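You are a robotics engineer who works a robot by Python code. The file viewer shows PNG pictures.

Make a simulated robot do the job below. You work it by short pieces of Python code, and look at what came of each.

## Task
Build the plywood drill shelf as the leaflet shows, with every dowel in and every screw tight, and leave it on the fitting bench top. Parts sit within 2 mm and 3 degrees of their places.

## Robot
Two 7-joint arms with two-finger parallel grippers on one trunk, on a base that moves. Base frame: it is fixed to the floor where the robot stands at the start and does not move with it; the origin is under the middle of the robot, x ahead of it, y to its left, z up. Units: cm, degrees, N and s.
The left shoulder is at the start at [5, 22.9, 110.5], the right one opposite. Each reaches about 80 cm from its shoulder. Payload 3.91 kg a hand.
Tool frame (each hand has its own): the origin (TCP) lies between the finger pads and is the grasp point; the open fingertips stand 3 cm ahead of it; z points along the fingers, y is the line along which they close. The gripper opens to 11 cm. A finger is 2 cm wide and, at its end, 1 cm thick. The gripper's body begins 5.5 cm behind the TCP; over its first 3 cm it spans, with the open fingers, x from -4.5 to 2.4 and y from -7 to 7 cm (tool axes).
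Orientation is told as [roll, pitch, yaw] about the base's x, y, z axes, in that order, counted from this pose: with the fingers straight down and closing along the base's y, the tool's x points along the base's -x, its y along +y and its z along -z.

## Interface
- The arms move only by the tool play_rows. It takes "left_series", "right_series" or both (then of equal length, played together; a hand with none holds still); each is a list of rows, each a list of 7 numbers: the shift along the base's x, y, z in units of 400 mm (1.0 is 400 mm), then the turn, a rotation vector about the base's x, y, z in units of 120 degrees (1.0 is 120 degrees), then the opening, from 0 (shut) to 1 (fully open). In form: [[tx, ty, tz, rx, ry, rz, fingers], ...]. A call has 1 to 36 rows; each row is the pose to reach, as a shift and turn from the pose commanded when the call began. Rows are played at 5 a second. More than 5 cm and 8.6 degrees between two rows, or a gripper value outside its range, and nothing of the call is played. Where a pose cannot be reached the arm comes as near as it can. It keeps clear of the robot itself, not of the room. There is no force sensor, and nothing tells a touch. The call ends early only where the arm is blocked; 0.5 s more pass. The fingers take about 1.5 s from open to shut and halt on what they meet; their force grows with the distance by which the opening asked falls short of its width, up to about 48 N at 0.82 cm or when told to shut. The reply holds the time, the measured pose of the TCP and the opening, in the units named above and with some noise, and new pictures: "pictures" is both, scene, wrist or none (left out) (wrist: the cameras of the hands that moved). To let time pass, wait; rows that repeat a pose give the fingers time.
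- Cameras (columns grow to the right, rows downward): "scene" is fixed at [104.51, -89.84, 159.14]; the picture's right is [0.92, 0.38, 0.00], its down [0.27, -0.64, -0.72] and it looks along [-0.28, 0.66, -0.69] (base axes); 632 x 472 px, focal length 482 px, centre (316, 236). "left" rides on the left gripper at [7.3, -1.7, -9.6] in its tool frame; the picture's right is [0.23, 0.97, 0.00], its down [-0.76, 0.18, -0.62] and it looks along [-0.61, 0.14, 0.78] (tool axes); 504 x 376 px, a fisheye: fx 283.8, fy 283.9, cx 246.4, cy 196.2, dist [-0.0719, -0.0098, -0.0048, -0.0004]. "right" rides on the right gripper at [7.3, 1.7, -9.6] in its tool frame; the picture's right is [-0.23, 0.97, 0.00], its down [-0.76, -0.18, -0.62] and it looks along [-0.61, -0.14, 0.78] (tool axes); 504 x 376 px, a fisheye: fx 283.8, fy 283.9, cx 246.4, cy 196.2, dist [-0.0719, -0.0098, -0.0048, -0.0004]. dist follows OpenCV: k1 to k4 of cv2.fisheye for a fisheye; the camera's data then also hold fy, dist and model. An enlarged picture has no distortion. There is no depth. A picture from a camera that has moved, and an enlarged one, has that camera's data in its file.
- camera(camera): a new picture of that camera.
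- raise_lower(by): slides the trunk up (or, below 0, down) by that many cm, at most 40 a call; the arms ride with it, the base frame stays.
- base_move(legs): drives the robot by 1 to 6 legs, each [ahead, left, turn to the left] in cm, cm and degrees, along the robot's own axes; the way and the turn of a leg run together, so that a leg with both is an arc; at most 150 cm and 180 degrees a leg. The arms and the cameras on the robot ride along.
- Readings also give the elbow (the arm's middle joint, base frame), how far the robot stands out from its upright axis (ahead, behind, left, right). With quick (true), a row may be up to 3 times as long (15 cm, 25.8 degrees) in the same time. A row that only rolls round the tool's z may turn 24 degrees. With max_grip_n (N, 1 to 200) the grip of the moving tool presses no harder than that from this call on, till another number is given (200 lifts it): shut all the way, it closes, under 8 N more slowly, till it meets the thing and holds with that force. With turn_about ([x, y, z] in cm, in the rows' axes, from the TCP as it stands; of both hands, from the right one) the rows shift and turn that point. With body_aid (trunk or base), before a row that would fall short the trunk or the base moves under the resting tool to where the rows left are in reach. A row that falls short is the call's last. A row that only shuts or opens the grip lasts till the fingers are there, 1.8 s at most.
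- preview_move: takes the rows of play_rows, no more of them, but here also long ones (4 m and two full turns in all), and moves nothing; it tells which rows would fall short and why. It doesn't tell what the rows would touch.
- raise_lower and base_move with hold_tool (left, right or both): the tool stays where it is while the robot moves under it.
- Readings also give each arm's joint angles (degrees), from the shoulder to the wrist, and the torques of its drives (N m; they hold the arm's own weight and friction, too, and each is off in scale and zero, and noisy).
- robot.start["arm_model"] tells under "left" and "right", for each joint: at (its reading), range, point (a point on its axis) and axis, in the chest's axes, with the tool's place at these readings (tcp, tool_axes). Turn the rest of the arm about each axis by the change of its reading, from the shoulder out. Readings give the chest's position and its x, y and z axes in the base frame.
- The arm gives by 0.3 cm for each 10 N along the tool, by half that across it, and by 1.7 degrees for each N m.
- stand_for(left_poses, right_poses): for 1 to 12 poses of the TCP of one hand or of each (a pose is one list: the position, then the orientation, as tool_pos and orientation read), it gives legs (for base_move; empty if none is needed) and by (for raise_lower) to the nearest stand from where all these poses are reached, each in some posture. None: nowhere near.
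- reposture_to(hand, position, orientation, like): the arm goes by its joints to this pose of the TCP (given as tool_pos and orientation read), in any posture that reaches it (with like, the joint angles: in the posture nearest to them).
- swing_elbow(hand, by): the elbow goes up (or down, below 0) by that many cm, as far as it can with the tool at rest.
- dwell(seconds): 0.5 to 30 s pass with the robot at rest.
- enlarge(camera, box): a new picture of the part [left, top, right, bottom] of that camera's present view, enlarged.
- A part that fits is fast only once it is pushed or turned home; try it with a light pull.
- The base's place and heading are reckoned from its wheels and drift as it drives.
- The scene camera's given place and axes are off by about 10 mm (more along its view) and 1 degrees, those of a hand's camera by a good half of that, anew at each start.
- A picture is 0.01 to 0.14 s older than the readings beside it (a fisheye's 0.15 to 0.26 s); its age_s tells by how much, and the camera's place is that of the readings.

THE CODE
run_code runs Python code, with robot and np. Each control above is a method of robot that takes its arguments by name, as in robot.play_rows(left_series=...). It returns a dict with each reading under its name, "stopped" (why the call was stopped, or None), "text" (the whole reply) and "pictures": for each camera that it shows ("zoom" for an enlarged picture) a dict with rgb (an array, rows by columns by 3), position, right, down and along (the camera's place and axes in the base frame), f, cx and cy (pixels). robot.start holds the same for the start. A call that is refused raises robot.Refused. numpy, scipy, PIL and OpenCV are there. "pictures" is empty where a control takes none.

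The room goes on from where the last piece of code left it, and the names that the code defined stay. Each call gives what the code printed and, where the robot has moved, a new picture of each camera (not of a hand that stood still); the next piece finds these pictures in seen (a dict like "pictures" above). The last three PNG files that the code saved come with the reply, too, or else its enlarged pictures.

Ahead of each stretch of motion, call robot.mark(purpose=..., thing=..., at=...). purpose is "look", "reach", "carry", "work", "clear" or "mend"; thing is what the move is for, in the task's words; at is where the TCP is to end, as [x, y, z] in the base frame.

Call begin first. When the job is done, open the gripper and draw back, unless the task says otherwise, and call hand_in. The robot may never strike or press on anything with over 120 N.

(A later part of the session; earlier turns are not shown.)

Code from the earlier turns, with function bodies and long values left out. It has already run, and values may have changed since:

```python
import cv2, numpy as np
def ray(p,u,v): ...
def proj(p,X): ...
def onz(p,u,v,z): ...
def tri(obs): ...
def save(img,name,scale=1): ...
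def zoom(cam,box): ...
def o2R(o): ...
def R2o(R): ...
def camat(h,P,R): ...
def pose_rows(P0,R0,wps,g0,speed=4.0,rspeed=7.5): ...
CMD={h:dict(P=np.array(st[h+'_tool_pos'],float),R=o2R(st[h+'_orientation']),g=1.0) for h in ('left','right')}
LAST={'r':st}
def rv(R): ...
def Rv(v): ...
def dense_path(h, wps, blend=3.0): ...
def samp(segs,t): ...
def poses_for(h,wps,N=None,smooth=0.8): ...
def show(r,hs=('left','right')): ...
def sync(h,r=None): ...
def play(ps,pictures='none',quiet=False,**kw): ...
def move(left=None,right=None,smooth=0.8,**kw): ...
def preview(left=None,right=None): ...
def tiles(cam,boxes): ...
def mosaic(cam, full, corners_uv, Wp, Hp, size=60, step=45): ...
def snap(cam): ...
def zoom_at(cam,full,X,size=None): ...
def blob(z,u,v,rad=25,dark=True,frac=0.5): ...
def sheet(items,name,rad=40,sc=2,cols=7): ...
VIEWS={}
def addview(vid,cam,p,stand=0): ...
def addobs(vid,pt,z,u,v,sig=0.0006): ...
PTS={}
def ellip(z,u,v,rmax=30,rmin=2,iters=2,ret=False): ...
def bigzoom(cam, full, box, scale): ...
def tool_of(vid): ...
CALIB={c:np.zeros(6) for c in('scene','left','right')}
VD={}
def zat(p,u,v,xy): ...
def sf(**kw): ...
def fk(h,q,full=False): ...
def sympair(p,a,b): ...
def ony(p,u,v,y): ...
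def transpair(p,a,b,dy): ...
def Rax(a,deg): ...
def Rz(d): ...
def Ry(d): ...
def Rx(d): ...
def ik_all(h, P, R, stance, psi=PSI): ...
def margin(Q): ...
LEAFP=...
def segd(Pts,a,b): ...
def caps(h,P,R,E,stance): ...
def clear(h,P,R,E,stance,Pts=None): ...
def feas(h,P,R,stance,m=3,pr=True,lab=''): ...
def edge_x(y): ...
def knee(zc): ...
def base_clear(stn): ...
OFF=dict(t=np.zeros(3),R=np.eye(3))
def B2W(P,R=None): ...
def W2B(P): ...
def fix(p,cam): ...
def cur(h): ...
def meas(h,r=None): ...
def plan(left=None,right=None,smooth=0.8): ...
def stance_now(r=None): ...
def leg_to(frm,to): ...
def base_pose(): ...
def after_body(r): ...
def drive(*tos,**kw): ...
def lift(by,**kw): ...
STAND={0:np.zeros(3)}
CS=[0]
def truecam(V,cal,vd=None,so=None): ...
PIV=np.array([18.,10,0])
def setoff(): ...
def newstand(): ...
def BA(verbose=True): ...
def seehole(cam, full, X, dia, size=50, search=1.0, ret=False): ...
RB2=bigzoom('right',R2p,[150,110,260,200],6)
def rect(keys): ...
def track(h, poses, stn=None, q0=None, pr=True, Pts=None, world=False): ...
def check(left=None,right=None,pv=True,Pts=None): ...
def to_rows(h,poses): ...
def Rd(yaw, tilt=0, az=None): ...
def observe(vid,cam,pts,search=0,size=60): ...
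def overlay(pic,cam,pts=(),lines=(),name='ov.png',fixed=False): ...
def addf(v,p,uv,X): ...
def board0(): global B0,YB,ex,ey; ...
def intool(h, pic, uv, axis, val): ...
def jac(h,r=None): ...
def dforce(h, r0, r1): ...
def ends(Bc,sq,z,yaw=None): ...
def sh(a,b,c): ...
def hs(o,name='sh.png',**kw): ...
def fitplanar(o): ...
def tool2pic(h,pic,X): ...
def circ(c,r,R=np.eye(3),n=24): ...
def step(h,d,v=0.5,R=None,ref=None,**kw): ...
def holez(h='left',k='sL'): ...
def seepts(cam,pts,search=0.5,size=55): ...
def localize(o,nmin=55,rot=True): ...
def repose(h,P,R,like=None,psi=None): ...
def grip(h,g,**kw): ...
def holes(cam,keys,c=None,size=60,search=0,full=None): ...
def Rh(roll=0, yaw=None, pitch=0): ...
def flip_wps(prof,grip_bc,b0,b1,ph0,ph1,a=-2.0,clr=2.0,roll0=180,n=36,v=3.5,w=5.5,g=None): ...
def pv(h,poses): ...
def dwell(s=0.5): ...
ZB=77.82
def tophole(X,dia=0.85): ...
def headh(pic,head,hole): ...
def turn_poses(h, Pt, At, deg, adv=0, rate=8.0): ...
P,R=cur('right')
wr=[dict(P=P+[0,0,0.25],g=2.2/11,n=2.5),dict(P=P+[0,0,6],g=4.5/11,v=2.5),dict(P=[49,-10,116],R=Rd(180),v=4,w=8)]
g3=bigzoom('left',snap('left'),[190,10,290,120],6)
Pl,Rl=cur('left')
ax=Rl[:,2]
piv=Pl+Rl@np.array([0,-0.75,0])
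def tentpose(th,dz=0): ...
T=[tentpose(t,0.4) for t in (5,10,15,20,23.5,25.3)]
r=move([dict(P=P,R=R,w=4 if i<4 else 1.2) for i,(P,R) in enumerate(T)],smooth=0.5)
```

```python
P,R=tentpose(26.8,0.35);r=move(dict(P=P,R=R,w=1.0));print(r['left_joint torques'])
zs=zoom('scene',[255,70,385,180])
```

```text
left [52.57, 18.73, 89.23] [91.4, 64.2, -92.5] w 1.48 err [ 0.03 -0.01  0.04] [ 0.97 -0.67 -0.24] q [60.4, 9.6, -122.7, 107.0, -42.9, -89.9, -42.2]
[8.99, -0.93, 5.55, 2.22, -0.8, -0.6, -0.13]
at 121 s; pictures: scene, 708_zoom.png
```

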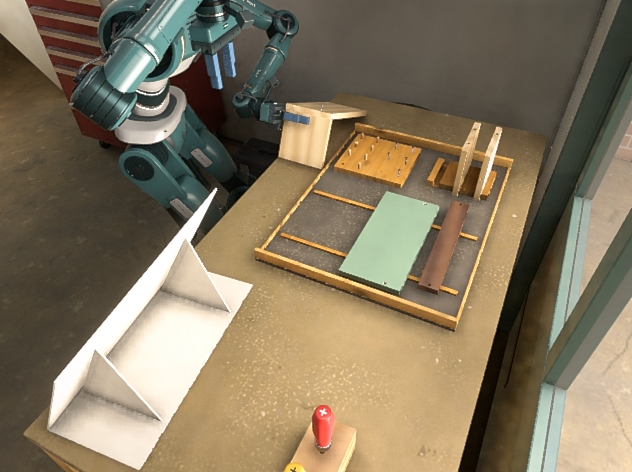

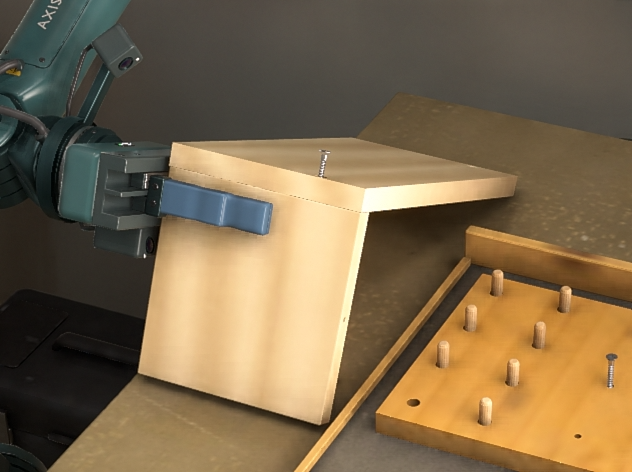

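```python
P,R=cur('left');TENT=meas('left');robot.mark(purpose='clear',thing='left side panel',at=W2B(P-ax*14).tolist())
r=move([dict(g=4.5/11,n=3),dict(P=P-ax*6.5-R[:,0]*1.0,v=2)],smooth=0.3);dwell()
zs0=zoom('scene',[255,70,385,180]);TENTpic=zs0
def drive(*tos,**kw):
    f=base_pose();legs=[];h0=LAST['r']['robot x, y, heading'][2]
    for t in tos: legs.append(leg_to(f,t));f=t
    print('legs',np.round(legs,1).tolist());r=robot.base_move(legs=legs,**kw);after_body(r);newstand()
    b=r['robot x, y, heading'];dth=-0.0255*(b[2]-h0);c=B2W([b[0],b[1],0]);Rn=Rz(dth)@OFF['R'];tn=c-Rn@np.array([b[0],b[1],0]);so=tn-PIV+Rn@PIV
    STAND[CS[0]]=np.array([so[0],so[1],rv(Rn)[2]]);setoff();print('now',np.round(stance_now(),1));return r
b=base_pose();r=drive((b[0]-ax[0]*9,b[1]-ax[1]*9,b[2]))
robot.mark(purpose='reach',thing='screwdriver',at=[93,-63,92.5])
r=lift(5)
print(r['right_elbow'],r['left_elbow'])
zs=zoom('scene',[255,70,385,180]);save(np.hstack([zs0['rgb'],zs['rgb']]),'g.png')
```

```text
left [46.05, 18.87, 88.29] [89.7, 63.2, -93.8] w 4.45 err [ 0.03  0.19 -0.01] [ 0.01  0.13 -0.02] q [50.1, 14.5, -122.3, 113.3, -53.5, -93.1, -48.4]
legs [[-8.2, 3.8, 0.0]]
None base [5.61, 11.87, 21.4] chest [5.35, 11.89, 117.89] t 125.9 out [36.4, 29.5, 35.3, 59.8]
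left [37.28, 19.31, 88.4] [90.0, 63.2, -93.9] w 4.45 err [0. 0. 0.] [0. 0. 0.] q [50.2, 14.4, -122.4, 113.3, -53.5, -93.2, -48.4]
right [39.74, -8.98, 116.11] [0.0, 0.0, -179.7] w 4.54 err [0. 0. 0.] [0. 0. 0.] q [130.9, 84.6, -89.3, 134.1, -55.9, 115.6, 78.7]
now [  5.8  11.6  21.1 117.9]
None base [5.6, 11.87, 21.4] chest [5.38, 11.96, 122.7] t 127.1 out [36.5, 29.5, 35.3, 59.8]
left [37.28, 19.22, 93.13] [89.9, 63.2, -93.9] w 4.45 err [0. 0. 0.] [0. 0. 0.] q [50.3, 14.4, -122.4, 113.5, -53.3, -93.2, -48.5]
right [39.86, -9.05, 121.02] [0.0, 0.0, -179.7] w 4.54 err [0. 0. 0.] [0. 0. 0.] q [131.4, 84.5, -89.6, 133.9, -55.7, 115.7, 78.7]
[33.14, -34.37, 125.9] [20.94, 48.97, 102.21]
at 127 s; pictures: scene, right, left, g.png
```

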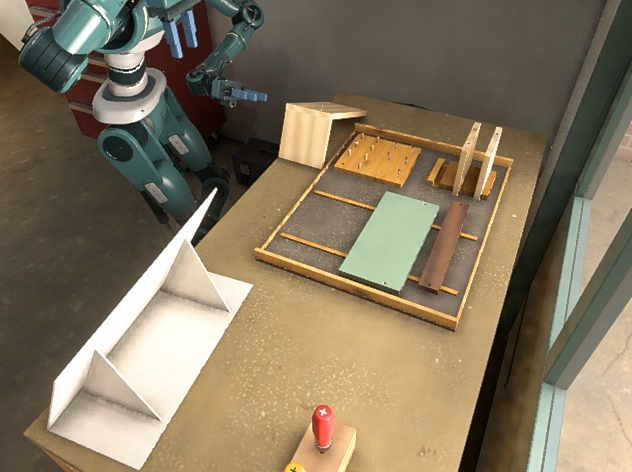

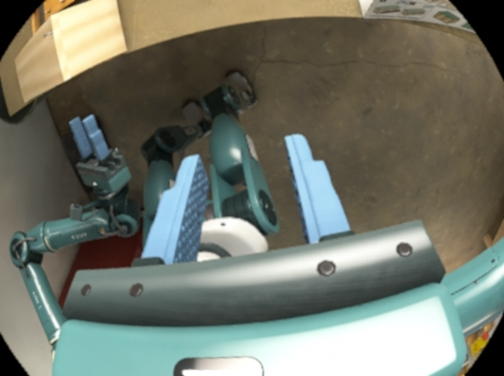

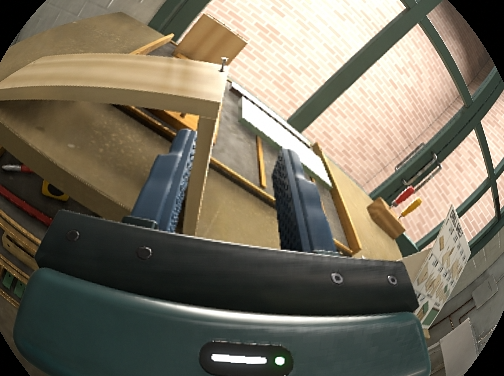

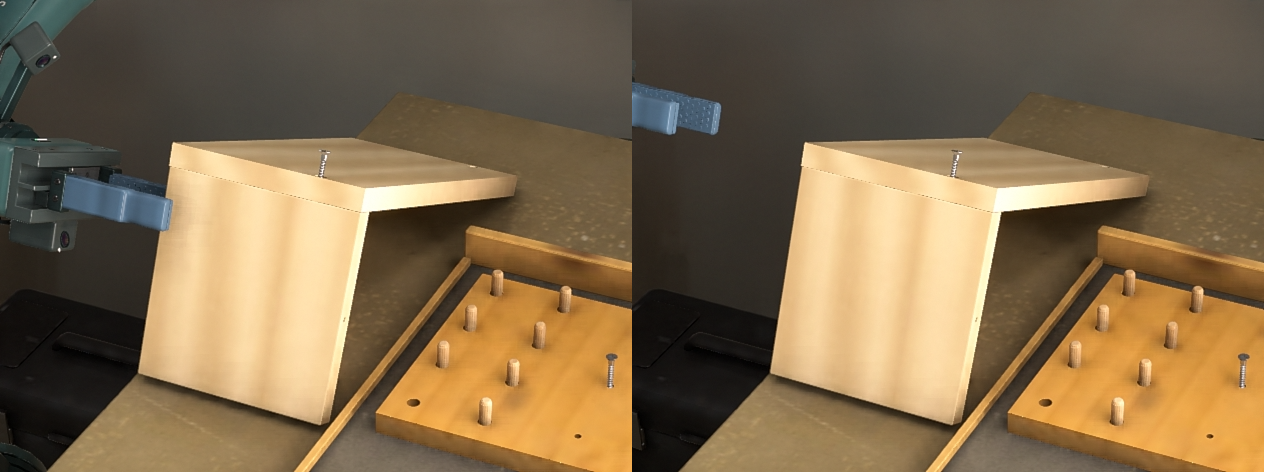

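```python
r=drive((12.2,-54,76))
DRV=np.array([92.94,-63.15,97.6])
for yaw in (90,-90,0,180):
    Q,E,ps=ik_all('right',DRV+[0,0,-5.2],Rd(yaw),stance_now(),np.array([60.,90,120]));print(yaw,[(int(p),q.round().astype(int).tolist(),round(clear('right',DRV+[0,0,-5.2],Rd(yaw),e,stance_now()),1)) for p,q,e in zip(ps,Q,E) if margin(q)>0 and q[5]>0])
print(meas('right'),r['right_elbow'])
```

```text
legs [[-46.9, -50.0, 54.9]]
None base [12.28, -52.96, 77.0] chest [12.12, -53.11, 122.73] t 131.8 out [36.4, 29.5, 35.3, 59.8]
left [23.93, -22.64, 93.28] [90.0, 63.3, -38.2] w 4.45 err [0. 0. 0.] [0. 0. 0.] q [50.4, 14.4, -122.3, 113.6, -53.3, -93.3, -48.6]
right [48.82, -36.55, 121.14] [-0.1, 0.0, -124.2] w 4.54 err [0. 0. 0.] [0. 0. 0.] q [131.4, 84.5, -89.5, 133.9, -55.7, 115.7, 78.7]
now [ 12.1 -53.4  75.2 122.7]
90 [(90, [-49, 74, 47, 37, -94, 80, 100], np.float64(7.0)), (120, [-27, 68, 55, 37, -122, 89, 97], np.float64(3.2)), (60, [100, 100, -132, 37, -65, 70, 99], np.float64(10.6)), (90, [131, 106, -133, 37, -94, 80, 100], np.float64(7.0)), (120, [153, 112, -125, 37, -122, 89, 97], np.float64(3.2))]
-90 [(90, [-49, 74, 47, 37, -94, 80, -80], np.float64(7.0)), (120, [-27, 68, 55, 37, -122, 89, -83], np.float64(3.2)), (60, [100, 100, -132, 37, -65, 70, -81], np.float64(10.6)), (90, [131, 106, -133, 37, -94, 80, -80], np.float64(7.0)), (120, [153, 112, -125, 37, -122, 89, -83], np.float64(3.2))]
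0 [(90, [-49, 74, 47, 37, -94, 80, -170], np.float64(7.0)), (60, [100, 100, -132, 37, -65, 70, -171], np.float64(10.6)), (90, [131, 106, -133, 37, -94, 80, -170], np.float64(7.0))]
180 [(90, [-49, 74, 47, 37, -94, 80, 10], np.float64(7.0)), (120, [-27, 68, 55, 37, -122, 89, 7], np.float64(3.2)), (60, [100, 100, -132, 37, -65, 70, 9], np.float64(10.6)), (90, [131, 106, -133, 37, -94, 80, 10], np.float64(7.0)), (120, [153, 112, -125, 37, -122, 89, 7], np.float64(3.2))]
(array([ 49.34, -37.97, 121.14]), array([[ 0.59,  0.81, -0.  ],
       [ 0.81, -0.59,  0.  ],
       [ 0.  , -0.  , -1.  ]])) [66.15, -56.7, 125.81]
at 132 s; pictures: scene, right, left
```

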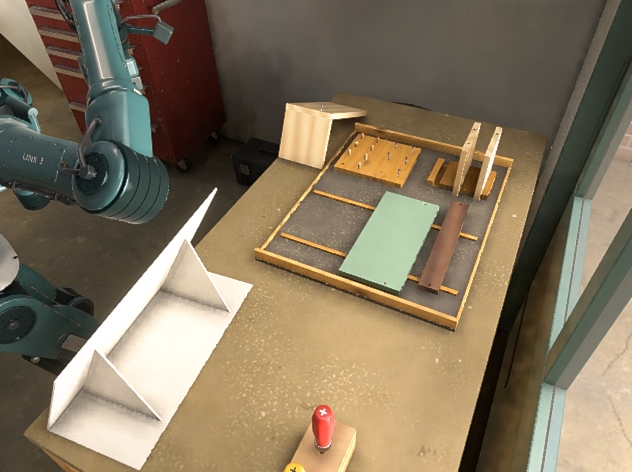

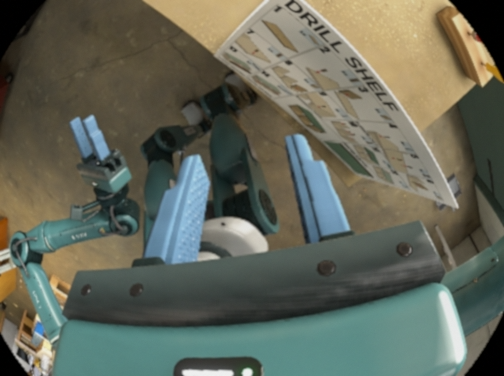

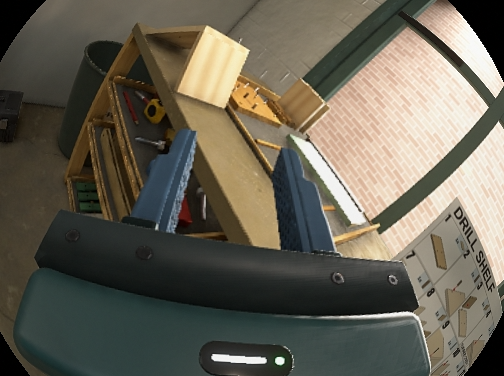

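```python
wr=[dict(P=[74,-52,119],R=Rd(-110),g=5.5/11),dict(P=DRV+[-1.5,1.5,14],R=Rd(-93.6)),dict(P=DRV+[0,0,9],v=2.5)]
check(None,wr)
r=move(None,wr);r=dwell();print(r['right_elbow'],clear('right',*meas('right'),B2W(r['right_elbow']),stance_now()))
RD1=bigzoom('right',snap('right'),[170,40,340,240],5.5);overlay(RD1,'right',[DRV,[92.28,-71.59,97.69]],name='g.png')
SD=bigzoom('scene',snap('scene'),[280,392,372,472],9);save(SD['rgb'],'g2.png')
```

```text
right n 16 min margin -10.6 min clear 11.0 max jump 19 end q [72.0, 106.0, -77.0, 44.0, -83.0, 90.0, -73.0] E [ 63.3 -68.2 125.2] psi 84.0
right hand would fall short: row 1, 2, 3, 4, 5, 6, 7, 8, 9, 10, 11, 12, 13, 14, 15, 16 (row 1: joint 1, 6 at its end (1 is at the shoulder); short by 0.7 cm and 0.0 degrees; another posture of the arm reaches the last pose; with body_aid the robot looks for a place from which the rows are in reach)
right [49.72, -36.98, 120.98] [-0.1, -0.1, -123.7] w 4.54 err [-43.46  23.4   14.38] [ -0.07   0.13 -31.86] q [166.0, 86.3, -125.1, 133.8, -56.6, 115.2, 74.4]
[65.9, -58.28, 126.35] 15.126826054751483
at 133 s; pictures: scene, right, g.png, g2.png
```

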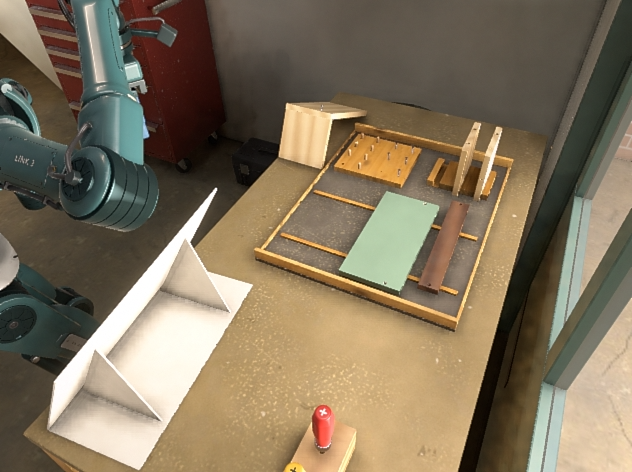

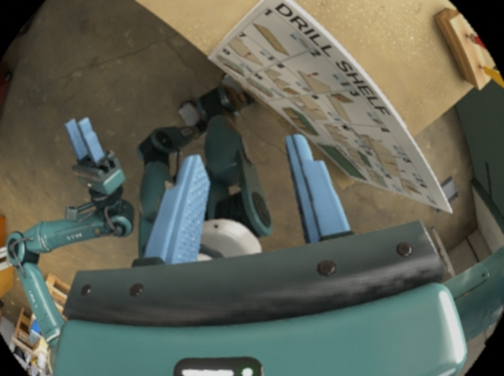

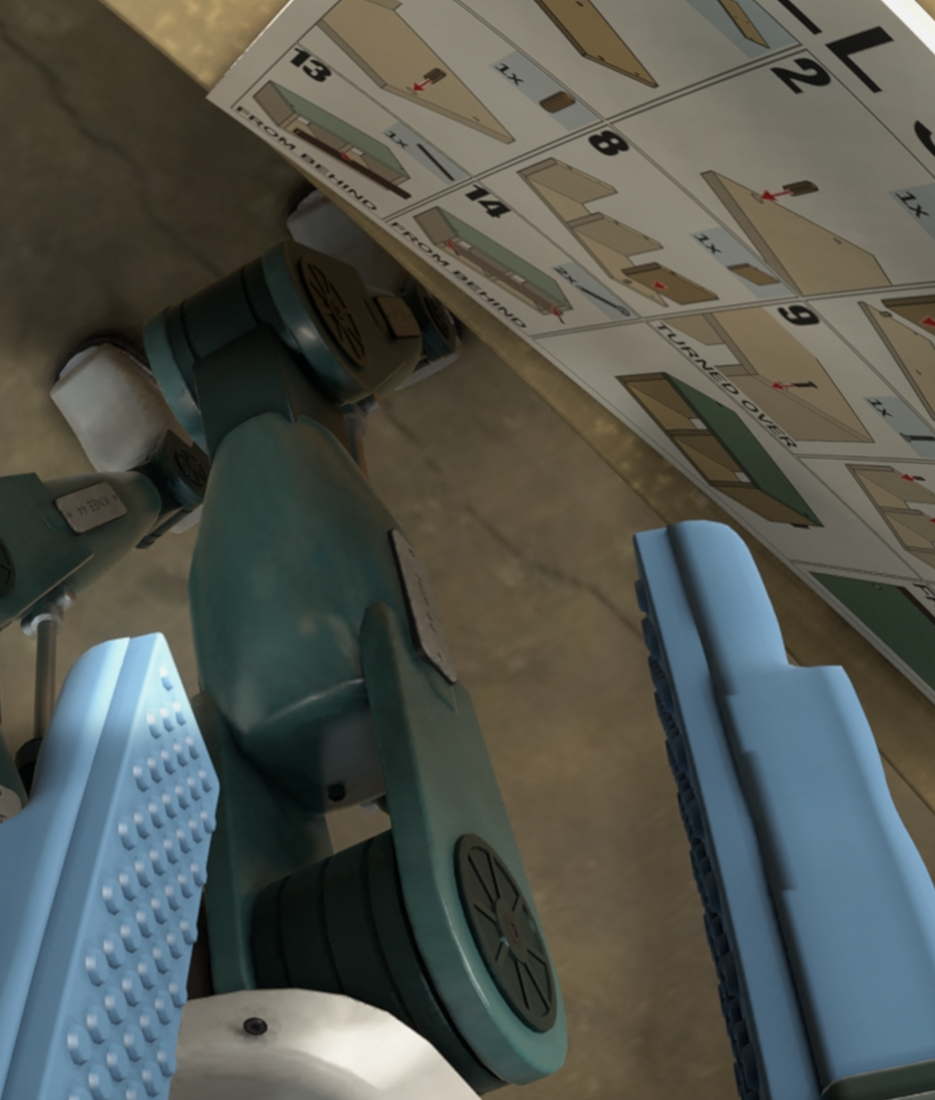

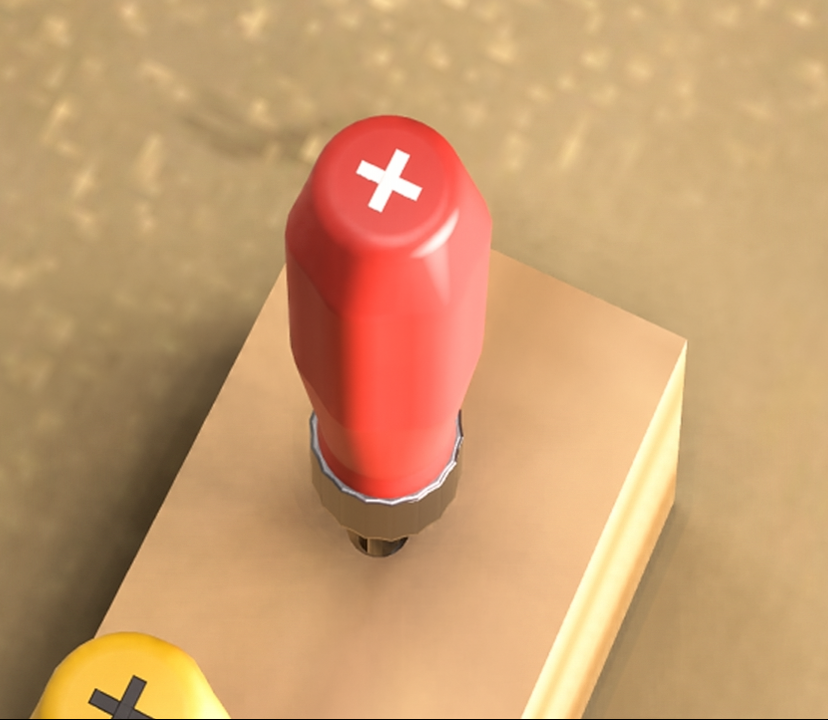

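```python
def play(ps,pictures='none',quiet=False,pre=True,**kw):
    n=max(len(p) for p in ps.values());ps={h:p+[p[-1]]*(n-len(p)) for h,p in ps.items()}
    if pre:
        idx=np.unique(np.linspace(0,n-1,min(n,36)).round().astype(int))
        t=robot.preview_move(**{h+'_series':to_rows(h,[p[i] for i in idx]) for h,p in ps.items()})['text']
        if 'every row is in reach' not in t: raise RuntimeError('preview: '+t)
    i=0
    while i<n:
        j=min(n,i+36)
        r=robot.play_rows(pictures=pictures if j==n else 'none',**{h+'_series':to_rows(h,p[i:j]) for h,p in ps.items()},**kw)
        LAST['r']=r
        for h,p in ps.items(): CMD[h].update(P=p[j-1][0],R=p[j-1][1],g=p[j-1][2])
        if r.get('stopped') or 'short' in r['text']:
            show(r,ps.keys());print(r['text'])
            for h in ps: sync(h,r)
            raise RuntimeError('stopped: '+str(r['stopped']))
        i=j
    if not quiet: show(r,ps.keys())
    return r
def jpath(h,q,Pts=None,extra=None):
    q0=np.array(LAST['r'][h+'_joint angles']);C=stance_now();Rb=Rz(C[2]);c=np.array([C[0],C[1],C[3]]);out=[]
    for s in np.linspace(0,1,11):
        P,R,pts,_=fk(h,q0+(np.array(q)-q0)*s,True);P=Rb@P+c;R=Rb@R;E=Rb@pts[3]+c
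        out.append((P.round().astype(int).tolist(),round(float(clear(h,P,R,E,C,Pts)),1))+(((P+R@extra).round().astype(int).tolist(),) if extra is not None else ()))
    print(out)
def qfor(h,P,R,psi,sign):
    Q,E,ps=ik_all(h,P,R,stance_now(),np.array([float(psi)]));q0=np.array(LAST['r'][h+'_joint angles'])
    c=[a for a in Q if margin(a)>0 and a[5]*sign>0];return min(c,key=lambda a:np.abs(a-q0).sum())
sync('right');CMD['right']['g']=4.54/11
Ph=DRV+[0,0,10];q=qfor('right',Ph,Rd(-93.6),75,1);print(q);jpath('right',q)
r=repose('right',Ph,Rd(-93.6),like=q);r=dwell();print(r['right_elbow'],clear('right',*meas('right'),B2W(r['right_elbow']),stance_now()))
RD1=bigzoom('right',snap('right'),[170,40,340,240],5.5);overlay(RD1,'right',[DRV,[92.28,-71.59,97.69]],name='g.png')
```

```text
[ 58.45 107.   -72.3   43.14 -74.71  87.87 -74.  ]
[([50, -38, 121], 15.0), ([53, -36, 121], 14.0), ([56, -34, 119], 12.1), ([60, -32, 117], 9.7), ([65, -32, 115], 8.5), ([71, -34, 112], 10.3), ([76, -37, 109], 11.9), ([81, -42, 106], 12.5), ([86, -48, 105], 13.4), ([90, -56, 105], 14.6), ([93, -63, 108], 16.0)]
right [93.28, -60.45, 107.5] [-0.3, 0.1, -91.8] w 4.54 err [ 0.1  -0.07 -0.1 ] [0.11 0.3  0.04] q [62.9, 106.0, -72.8, 41.7, -78.3, 89.7, -74.5]
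t 137.4
[63.75, -65.81, 126.5] 15.494881611351815
at 138 s; pictures: scene, right, g.png
```

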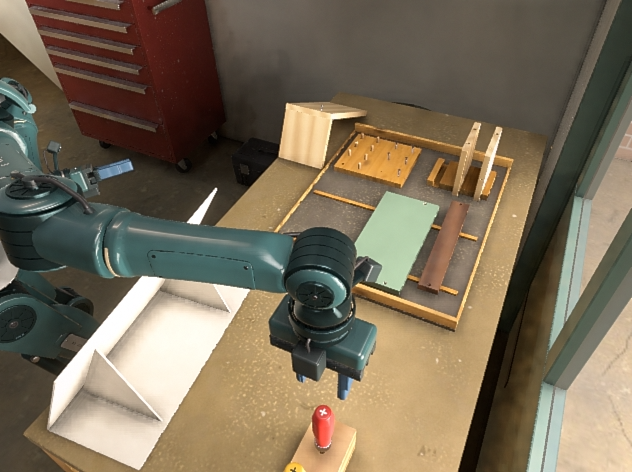

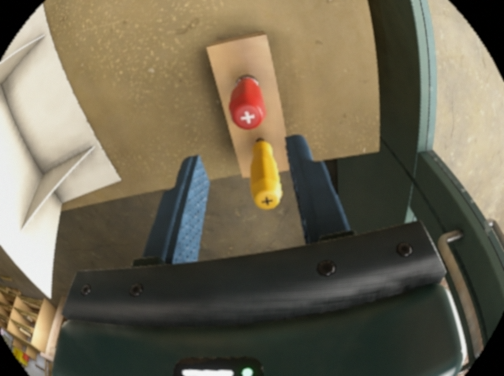

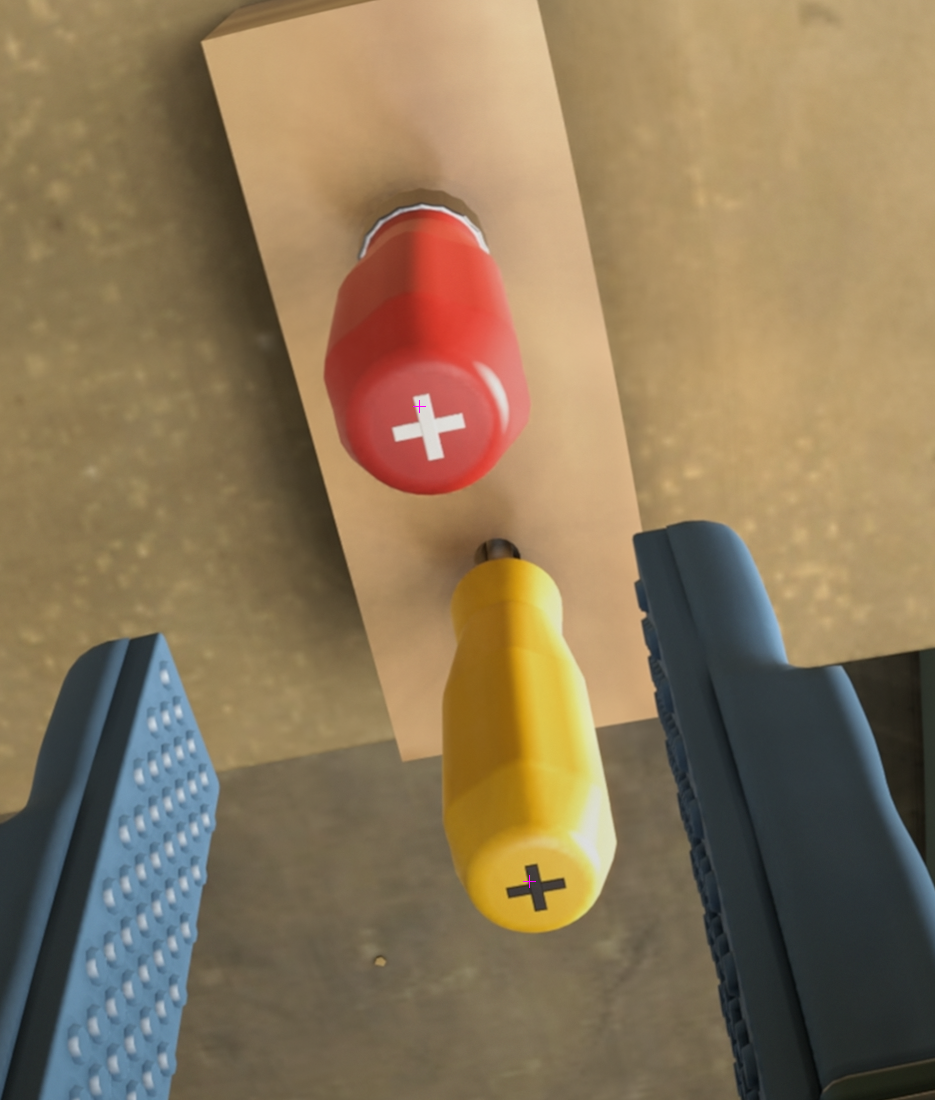

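```python
sd=fix(SD,'scene');Hh,Wh=RB2['rgb'].shape[:2]
V=VIEWS['R2'];pos,Rr=truecam(V,CALIB['right'],VD['R2'],STAND[1]);rb2=dict(RB2);rb2.update(position=pos,right=Rr[:,0],down=Rr[:,1],along=Rr[:,2]);fl=lambda u,v:(Wh-1-u,Hh-1-v)
DRV,e=tri([(sd,389,180),(rb2,*fl(316,65))]);print('red top',DRV,e)
YEL,e=tri([(sd,124,708),(rb2,*fl(470,60))]);print('yellow top',YEL,e)
DH,e=tri([(sd,379,535),(rb2,*fl(282,291))]);print('red hole',DH,e)
print('collar top',tri([(sd,387,440),(rb2,*fl(290,228))]),'block corner',tri([(sd,687,341),(rb2,*fl(162,264))]))
rd=fix(RD1,'right');a=onz(rd,428.5,426,DRV[2]);b=onz(rd,536,887,YEL[2]);print(a,b,np.linalg.norm(a-b),np.linalg.norm(DRV-YEL))
print('cross yaw',np.degrees(np.arctan2(*(onz(rd,464,420,DRV[2])-onz(rd,393,433,DRV[2]))[1::-1])))
print('yellow hole',onz(rd,497,560,DH[2]),onz(rb2,*fl(427,277),DH[2]),'corners',[onz(rd,*uv,DH[2]) for uv in[(202,42),(402,761)]])
print('handle profile',[(zat(sd,u,v,DRV)[2].round(1),np.linalg.norm(zat(sd,u,v,DRV)-zat(sd,u2,v2,DRV)).round(2)) for u,v,u2,v2 in[(286,228,492,222),(291,345,483,345),(311,440,464,440)]])
```

```text
red top [ 92.58 -62.76  97.27] [0.04272979150956531, 0.04272979150959455]
yellow top [ 92.01 -71.28  97.29] [0.07566822097689457, 0.0756682209768855]
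red hole [ 92.39 -63.16  84.57] [0.026771015683794048, 0.026771015683823538]
collar top (array([ 92.53, -63.  ,  88.26]), [0.024704191897345507, 0.024704191897326477]) block corner (array([ 96.15, -58.01,  84.55]), [0.061663884591418174, 0.061663884591420054])
[ 92.93 -63.61  97.27] [ 92.3  -72.07  97.29] 8.489783888235051 8.535129830812059
cross yaw -5.101955879828081
yellow hole [ 91.99 -72.42  84.57] [ 91.87 -71.7   84.57] corners [array([ 89.55, -58.38,  84.57]), array([ 88.11, -77.36,  84.57])]
handle profile [(np.float64(96.0), np.float64(3.17)), (np.float64(91.8), np.float64(3.09)), (np.float64(88.1), np.float64(2.56))]
at 138 s; pictures: none, as the robot has not moved
```

```python
localize([dict(n=72,X=a,W=DRV),dict(n=72,X=b,W=YEL)],rot=False)
def align_z(R,zdir):
    z=np.array(zdir,float)/np.linalg.norm(zdir);c=np.cross(R[:,2],z);s=np.linalg.norm(c)
    return Rv(c/s*np.degrees(np.arcsin(s)))@R if s>1e-9 else R
RDRV=align_z(Rd(-95),[-0.008,-0.027,-1]);PDRV=DRV+RDRV[:,2]*5.15
robot.mark(purpose='reach',thing='screwdriver',at=W2B(PDRV).tolist())
r=move(None,[dict(P=PDRV-RDRV[:,2]*9.5,R=RDRV,v=2),dict(P=PDRV-RDRV[:,2]*4,v=2)],smooth=0.3);dwell()
RD2=bigzoom('right',snap('right'),[170,60,330,250],5);Pm,Rm=meas('right');overlay(RD2,'right',[DRV],lines=[[Pm,Pm+Rm[:,2]*12]],name='g.png');print(LAST['r']['right_elbow'],clear('right',Pm,Rm,B2W(LAST['r']['right_elbow']),stance_now()))
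```

```text
stand [ 1.65  0.33 -1.76] dth 0.0 res 0.03
right [93.2, -60.89, 96.23] [-0.3, -1.3, -93.1] w 4.54 err [ 0.06 -0.05  0.11] [ 0.28 -0.04  0.13] q [67.3, 100.3, -104.4, 39.3, -59.0, 71.6, -76.6]
[64.65, -63.76, 123.97] 13.398831829993934
at 140 s; pictures: scene, right, g.png
```

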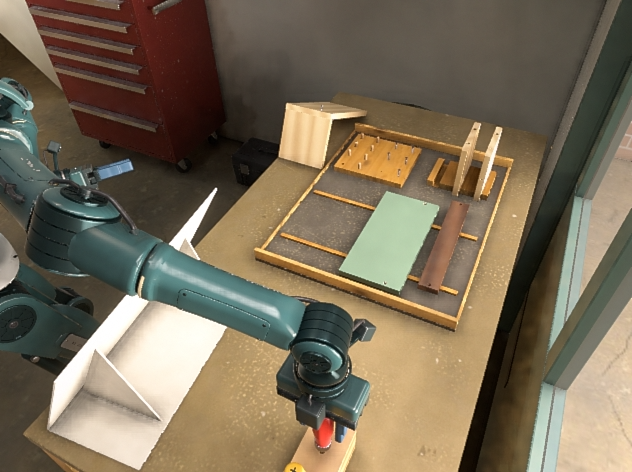

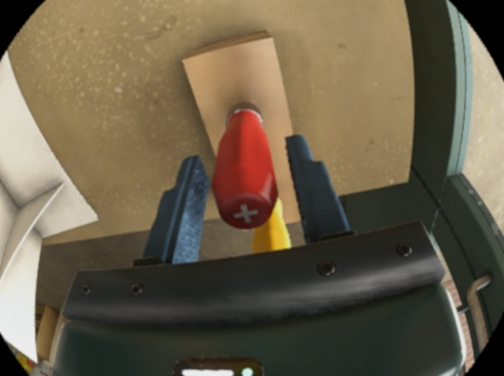

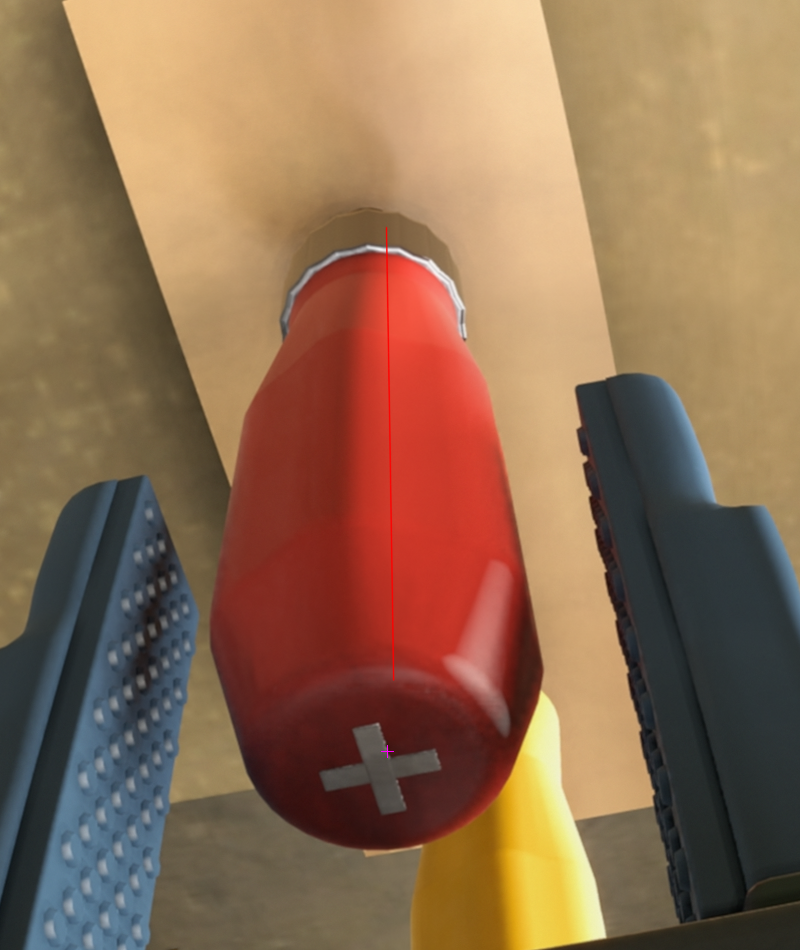

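```python
rd=fix(RD1,'right');rd2=fix(RD2,'right');T2,e=tri([(rd,428.5,426),(rd2,380,768)]);print(T2,e,DRV)
tt=Rm.T@(T2-Pm);print('top in tool',tt)
zc=tt[2]+9.0
L_,R_,N_=[intool('right',RD2,uv,2,zc) for uv in[(281,328),(466,322),(377,246)]];print(L_,R_,N_,'dia',np.linalg.norm(L_-R_))
rad=np.linalg.norm(L_-R_)/2;print('collar centre x from near edge',N_[0]-rad,'y',(L_[1]+R_[1])/2)
```

```text
[ 92.61 -62.63  97.62] [0.0486435360652274, 0.04864353606524039] [ 92.58 -62.76  97.27]
top in tool [ 0.17 -0.03 -1.38]
[ 0.4  -1.26  7.62] [-0.09  1.21  7.62] [1.28 0.29 7.62] dia 2.520816838366727
collar centre x from near edge 0.01983972604646045 y -0.02258146757524626
at 140 s; pictures: none, as the robot has not moved
```

```python
def crossarea(p,zc,roi):
    x0,y0,x1,y1=roi;im=p['rgb'][y0:y1,x0:x1,1].astype(float);lo=np.percentile(im,30);hi=np.percentile(im,97);m=np.clip((im-lo)/(hi-lo),0,1)>0.5
    n,lab,stt,cen=cv2.connectedComponentsWithStats(m.astype(np.uint8));i=1+np.argmax(stt[1:,4]);u,v=cen[i]+[x0,y0]
    a=onz(p,u,v,zc);A=np.linalg.norm(np.cross(onz(p,u+1,v,zc)-a,onz(p,u,v+1,zc)-a));return round(stt[i,4]*A,4)
for zc in (97.2,97.4,97.6,97.8): print(zc,crossarea(rd,zc,(385,385,475,468)),crossarea(rd2,zc,(310,712,450,822)),crossarea(sd,zc,(348,142,430,220)), onz(rd,428.5,426,zc)-onz(rd2,380,768,zc))
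```

```text
97.2 0.4082 0.4354 0.4067 [0.16 0.17 0.  ]
97.4 0.4002 0.4161 0.4041 [0.13 0.08 0.  ]
97.6 0.3923 0.3973 0.4015 [ 0.09 -0.02  0.  ]
97.8 0.3845 0.3789 0.399 [ 0.06 -0.12  0.  ]
at 140 s; pictures: none, as the robot has not moved
```

```python
DRV=T2;P,R=cur('right');R2_=R@Ry(-0.4);r=move(None,dict(P=P+R@np.array([0.13,-0.03,3.8]),R=R2_,v=1.5));r0=grip('right',0);dwell()
DGRIP=meas('right');DCMD=cur('right');DPIC=bigzoom('right',snap('right'),[130,10,340,260],4)
robot.mark(purpose='carry',thing='screwdriver',at=W2B(DCMD[0]+[0,0,9]).tolist())
r=step('right',-R[:,2]*9.5,v=1.5,ref=r0);dwell()
a=bigzoom('right',snap('right'),[130,10,340,260],4);save(np.hstack([DPIC['rgb'],a['rgb']]),'g.png',0.8)
SD2=bigzoom('scene',snap('scene'),[290,380,360,472],9);save(SD2['rgb'],'g2.png')
```

```text
right [92.92, -60.86, 92.33] [-0.2, -1.8, -93.1] w 4.54 err [-0.17 -0.04  0.02] [ 0.17 -0.13  0.13] q [66.6, 95.7, -116.9, 35.9, -46.8, 65.7, -80.0]
right [92.93, -60.86, 92.31] [-0.2, -1.8, -93.1] w 2.65 err [-0.16 -0.04 -0.  ] [ 0.17 -0.13  0.13] q [66.6, 95.6, -117.0, 35.8, -46.6, 65.7, -80.0]
right cmd [ 92.6  -62.51 101.81] meas [ 92.62 -62.5  101.86] err [0.02 0.01 0.05] rot [ 0.17 -0.14  0.13] w 2.65 F [-13.3   4.    7.3]
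at 145 s; pictures: scene, right, g.png, g2.png
```

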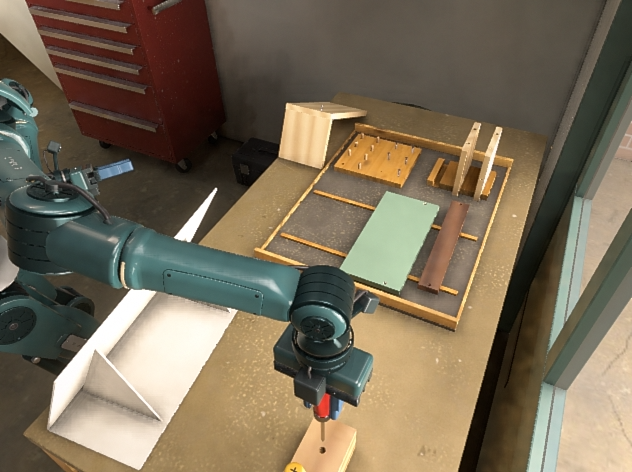

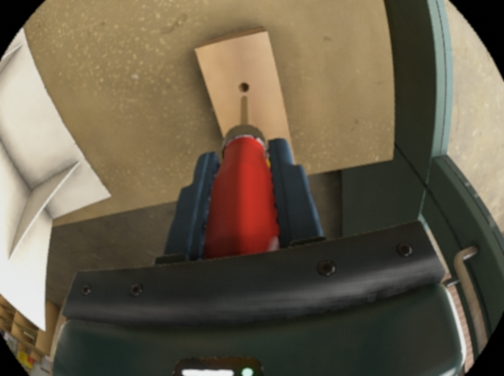

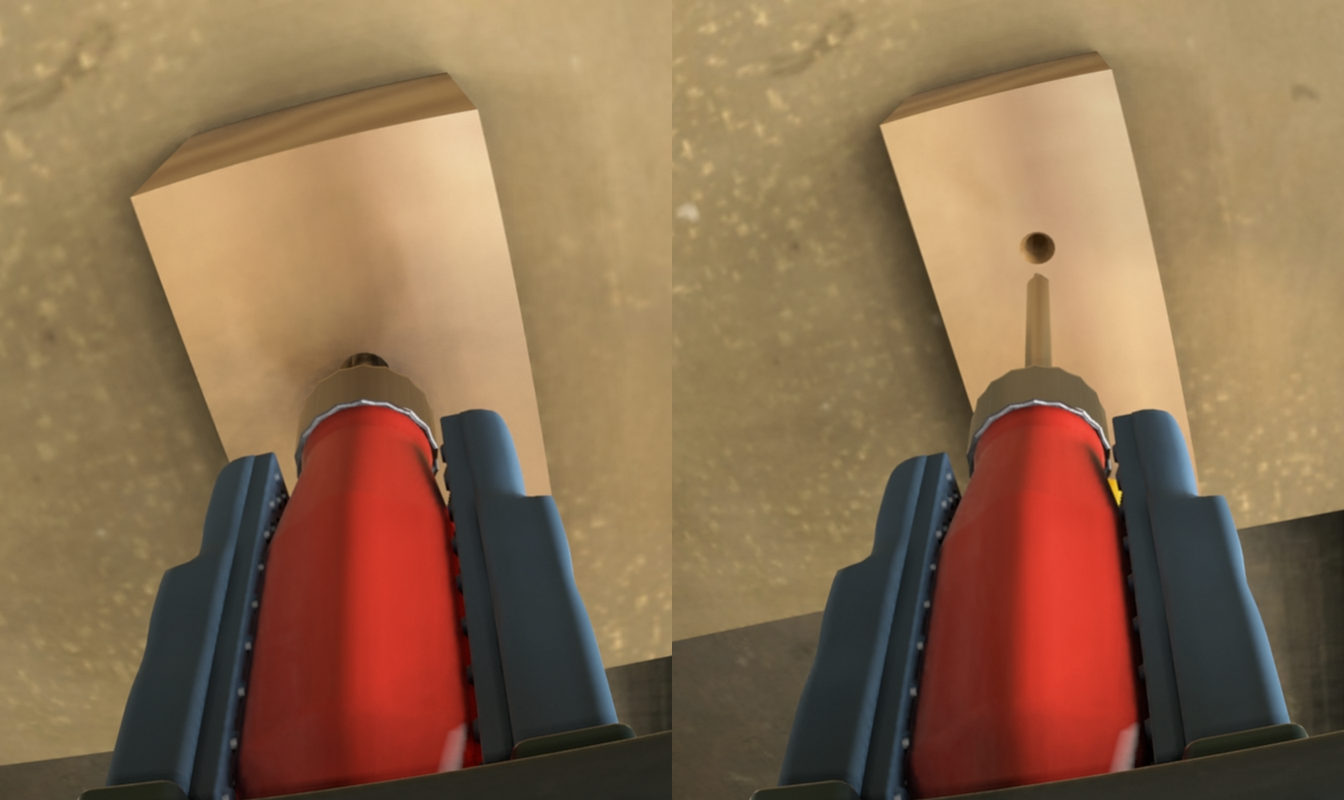

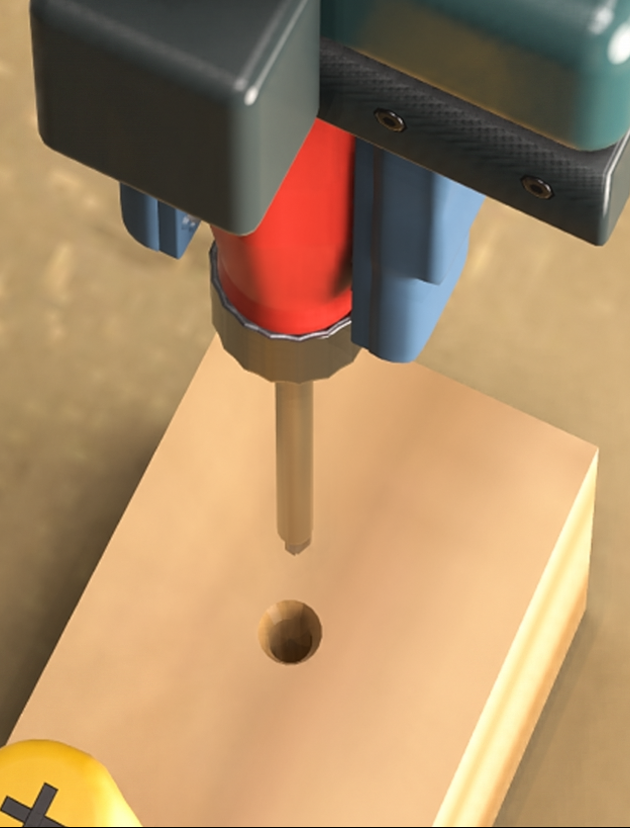

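```python
Pm,Rm=meas('right');sd2=fix(SD2,'scene');af=fix(a,'right')
u,v=ellip(a,457,310,35,10);us,vs=ellip(SD2,290,631,45,15);Hw,e=tri([(af,u,v),(sd2,us,vs)]);print('hole',Hw,e,onz(af,u,v,84.6),onz(sd2,us,vs,84.6))
t=zat(sd2,294,554,Pm+Rm[:,2]*13.5);TIP=Rm.T@(t-Pm);print('tip',TIP,'hand view',intool('right',a,(457,362),2,TIP[2]-0.6),'shaft at collar',intool('right',a,(458,455),2,7.5))
DSTAND=dict(cmd=DCMD,hole=onz(af,u,v,84.6),hover=cur('right'),hole_tool=intool('right',a,(u,v),2,Pm[2]-84.6))
wr=[dict(P=[86,-50,115],R=Rd(-80)),dict(P=[66,-26,122],R=Rd(-40)),dict(P=[44,-19,122],R=Rd(0))]
ps=plan(None,wr);out=track('right',ps['right']);print([o[0].round().astype(int).tolist() for o in out[::3]])
print([round(segd(LEAFP,B2W(P),B2W(P)+B2W(P,R)[1][:,2]*14),1) for P,R,g in ps['right']]);preview(None,wr)
```

```text
hole [ 92.33 -62.97  84.61] [0.06285161555447812, 0.06285161555448537] [ 92.27 -62.98  84.6 ] [ 92.4  -62.96  84.6 ]
tip [-0.02 -0.05 13.96] hand view [ 0.02 -0.12 13.36] shaft at collar [ 0.3 -0.   7.5]
right n 20 min margin 1.5 min clear 14.7 max jump 30 end q [-26.0, 141.0, 41.0, 105.0, -47.0, 82.0, -63.0] E [ 56.1 -46.3 144.1] psi 54.0
[[62, 106, -82, 47, -73, 83, -71], [57, 111, -61, 65, -79, 93, -63], [55, 108, -45, 79, -82, 103, -56], [45, 97, -22, 90, -85, 113, -50], [-6, 116, 15, 93, -63, 96, -53], [-16, 126, 27, 101, -55, 89, -56], [-24, 139, 37, 105, -46, 81, -63]]
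[np.float64(31.9), np.float64(30.6), np.float64(29.3), np.float64(28.0), np.float64(26.7), np.float64(24.8), np.float64(22.5), np.float64(20.1), np.float64(17.7), np.float64(15.4), np.float64(13.0), np.float64(11.0), np.float64(10.1), np.float64(9.7), np.float64(9.6), np.float64(10.9), np.float64(13.3), np.float64(16.1), np.float64(19.2), np.float64(20.7)]
every row is in reach
at 145 s; pictures: scene
```

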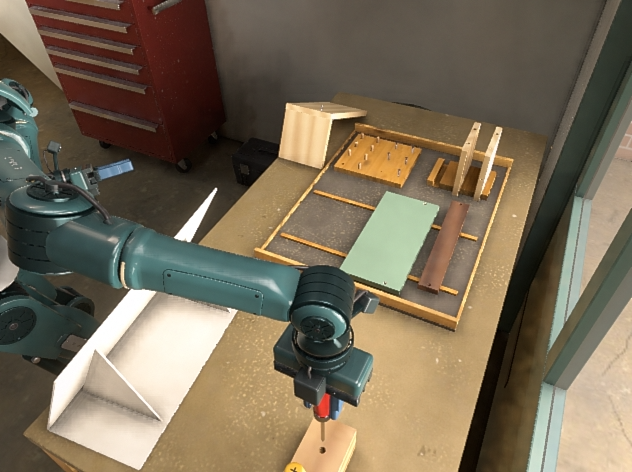

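```python
for Pe,psi in (([50,-15,120],85),([55,-12,118],90),([46,-16,121],80)):
    Q,E,_=ik_all('right',Pe,Rd(10),stance_now(),np.array([float(psi)]));q=[a for a in Q if margin(a)>0 and a[5]>0 and a[0]>45]
    if q: print(Pe,q[0].round());jpath('right',q[0],extra=TIP)
```

```text
[50, -15, 120] [ 121.   51. -102.   94.  -70.  101.  -72.]
[([92, -63, 102], 14.5, [92, -63, 88]), ([90, -54, 99], 13.1, [89, -53, 85]), ([87, -45, 98], 12.1, [85, -44, 85]), ([84, -38, 99], 11.6, [80, -36, 85]), ([79, -31, 101], 11.6, [75, -29, 87]), ([74, -25, 103], 12.0, [70, -24, 90]), ([69, -21, 107], 12.9, [65, -20, 93]), ([64, -17, 110], 14.2, [60, -17, 97]), ([59, -16, 114], 15.8, [56, -15, 100]), ([54, -15, 117], 17.6, [53, -15, 103]), ([50, -15, 120], 19.6, [50, -15, 106])]
[55, -12, 118] [111.  51. -95.  83. -78. 103. -82.]
[([92, -63, 102], 14.5, [92, -63, 88]), ([91, -55, 99], 13.1, [89, -54, 85]), ([88, -47, 98], 12.1, [86, -46, 85]), ([85, -40, 98], 11.5, [82, -39, 85]), ([82, -33, 100], 11.3, [78, -32, 86]), ([78, -27, 102], 11.6, [74, -26, 88]), ([73, -22, 105], 12.2, [70, -22, 91]), ([69, -18, 108], 13.2, [65, -18, 94]), ([64, -15, 111], 14.5, [62, -15, 97]), ([59, -13, 115], 16.1, [58, -13, 101]), ([55, -12, 118], 17.9, [55, -12, 104])]
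[46, -16, 121] [ 126.   48. -106.   99.  -65.   98.  -66.]
[([92, -63, 102], 14.5, [92, -63, 88]), ([90, -53, 99], 13.0, [89, -53, 85]), ([87, -44, 98], 12.0, [84, -43, 85]), ([83, -36, 99], 11.5, [79, -34, 86]), ([78, -29, 101], 11.7, [73, -27, 88]), ([72, -23, 104], 12.3, [67, -21, 91]), ([66, -19, 108], 13.5, [62, -18, 95]), ([61, -16, 112], 15.0, [57, -15, 98]), ([55, -15, 115], 16.9, [52, -15, 102]), ([50, -15, 118], 18.9, [49, -15, 105]), ([46, -16, 121], 20.9, [46, -16, 107])]
at 145 s; pictures: none, as the robot has not moved
```

```python
robot.mark(purpose='carry',thing='screwdriver',at=[58,12,110])
r=step('right',[-1,3,6.5],v=3)
Pe=np.array([50,-15,120.]);Q,E,_=ik_all('right',Pe,Rd(10),stance_now(),np.array([85.]));q=[a for a in Q if margin(a)>0 and a[5]>0 and a[0]>45][0];jpath('right',q,extra=TIP)
r=repose('right',Pe,Rd(10),like=q)
r=drive((9,6,15));dwell()
print(meas('left')[0],meas('right')[0])
```

```text
right cmd [ 91.6  -59.51 108.31] meas [ 91.64 -59.52 108.22] err [ 0.04 -0.01 -0.09] rot [ 0.17 -0.14  0.13] w 2.65 F 
[([91, -60, 108], 15.9, [91, -60, 94]), ([90, -52, 106], 14.3, [88, -51, 92]), ([87, -44, 104], 13.1, [85, -43, 90]), ([83, -37, 104], 12.4, [80, -36, 91]), ([79, -31, 105], 12.2, [76, -29, 92]), ([74, -25, 107], 12.5, [71, -24, 94]), ([69, -21, 110], 13.3, [66, -20, 96]), ([64, -18, 112], 14.5, [61, -17, 99]), ([59, -16, 115], 16.1, [57, -16, 101]), ([54, -15, 118], 17.9, [53, -15, 104]), ([50, -15, 120], 19.8, [50, -15, 106])]
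right [49.01, -14.45, 120.05] [0.2, 0.3, 11.7] w 2.65 err [-0.11 -0.07  0.05] [ 0.13  0.33 -0.06] q [122.9, 51.4, -105.4, 94.7, -69.0, 98.8, -72.6]
t 149.6
legs [[41.1, 45.4, -60.1]]
None base [7.08, 4.62, 14.8] chest [7.25, 4.29, 122.86] t 154.3 out [52.1, 29.5, 35.2, 52.7]
left [39.69, 8.0, 93.3] [89.9, 63.2, -100.5] w 4.45 err [0. 0. 0.] [0. 0. 0.] q [50.5, 14.3, -122.6, 113.4, -53.2, -93.4, -48.3]
right [58.66, -10.41, 120.0] [-0.2, 0.0, -50.3] w 2.65 err [0. 0. 0.] [0. 0. 0.] q [123.5, 51.0, -106.6, 94.6, -68.6, 98.5, -72.8]
now [  8.7   5.   14.6 122.9]
[41.18  8.59 93.3 ] [ 60.09  -9.88 120.02]
at 155 s; pictures: scene, right, left
```

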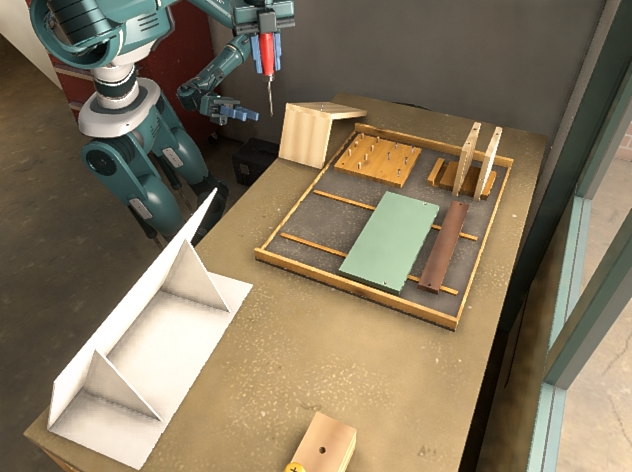

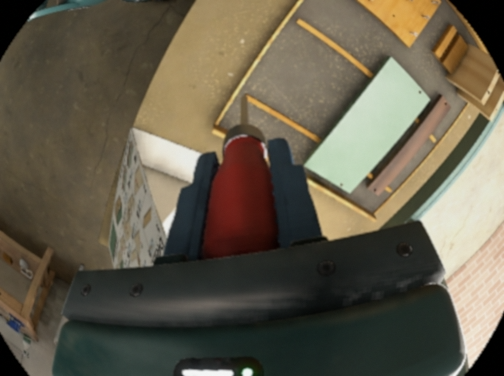

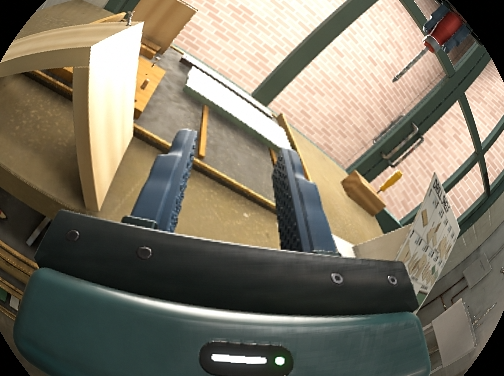

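```python
RB6=bigzoom('right',snap('right'),[290,0,460,205],5);overlay(RB6,'right',[PTS[k] for k in('TcNR','TcFR','TcFL','TcNL','T_sR','T_sL','HcFR','S3')],name='g.png')
LB6=bigzoom('left',snap('left'),[370,0,490,110],7);save(LB6['rgb'],'g2.png')
```

```text
at 155 s; pictures: g.png, g2.png
```

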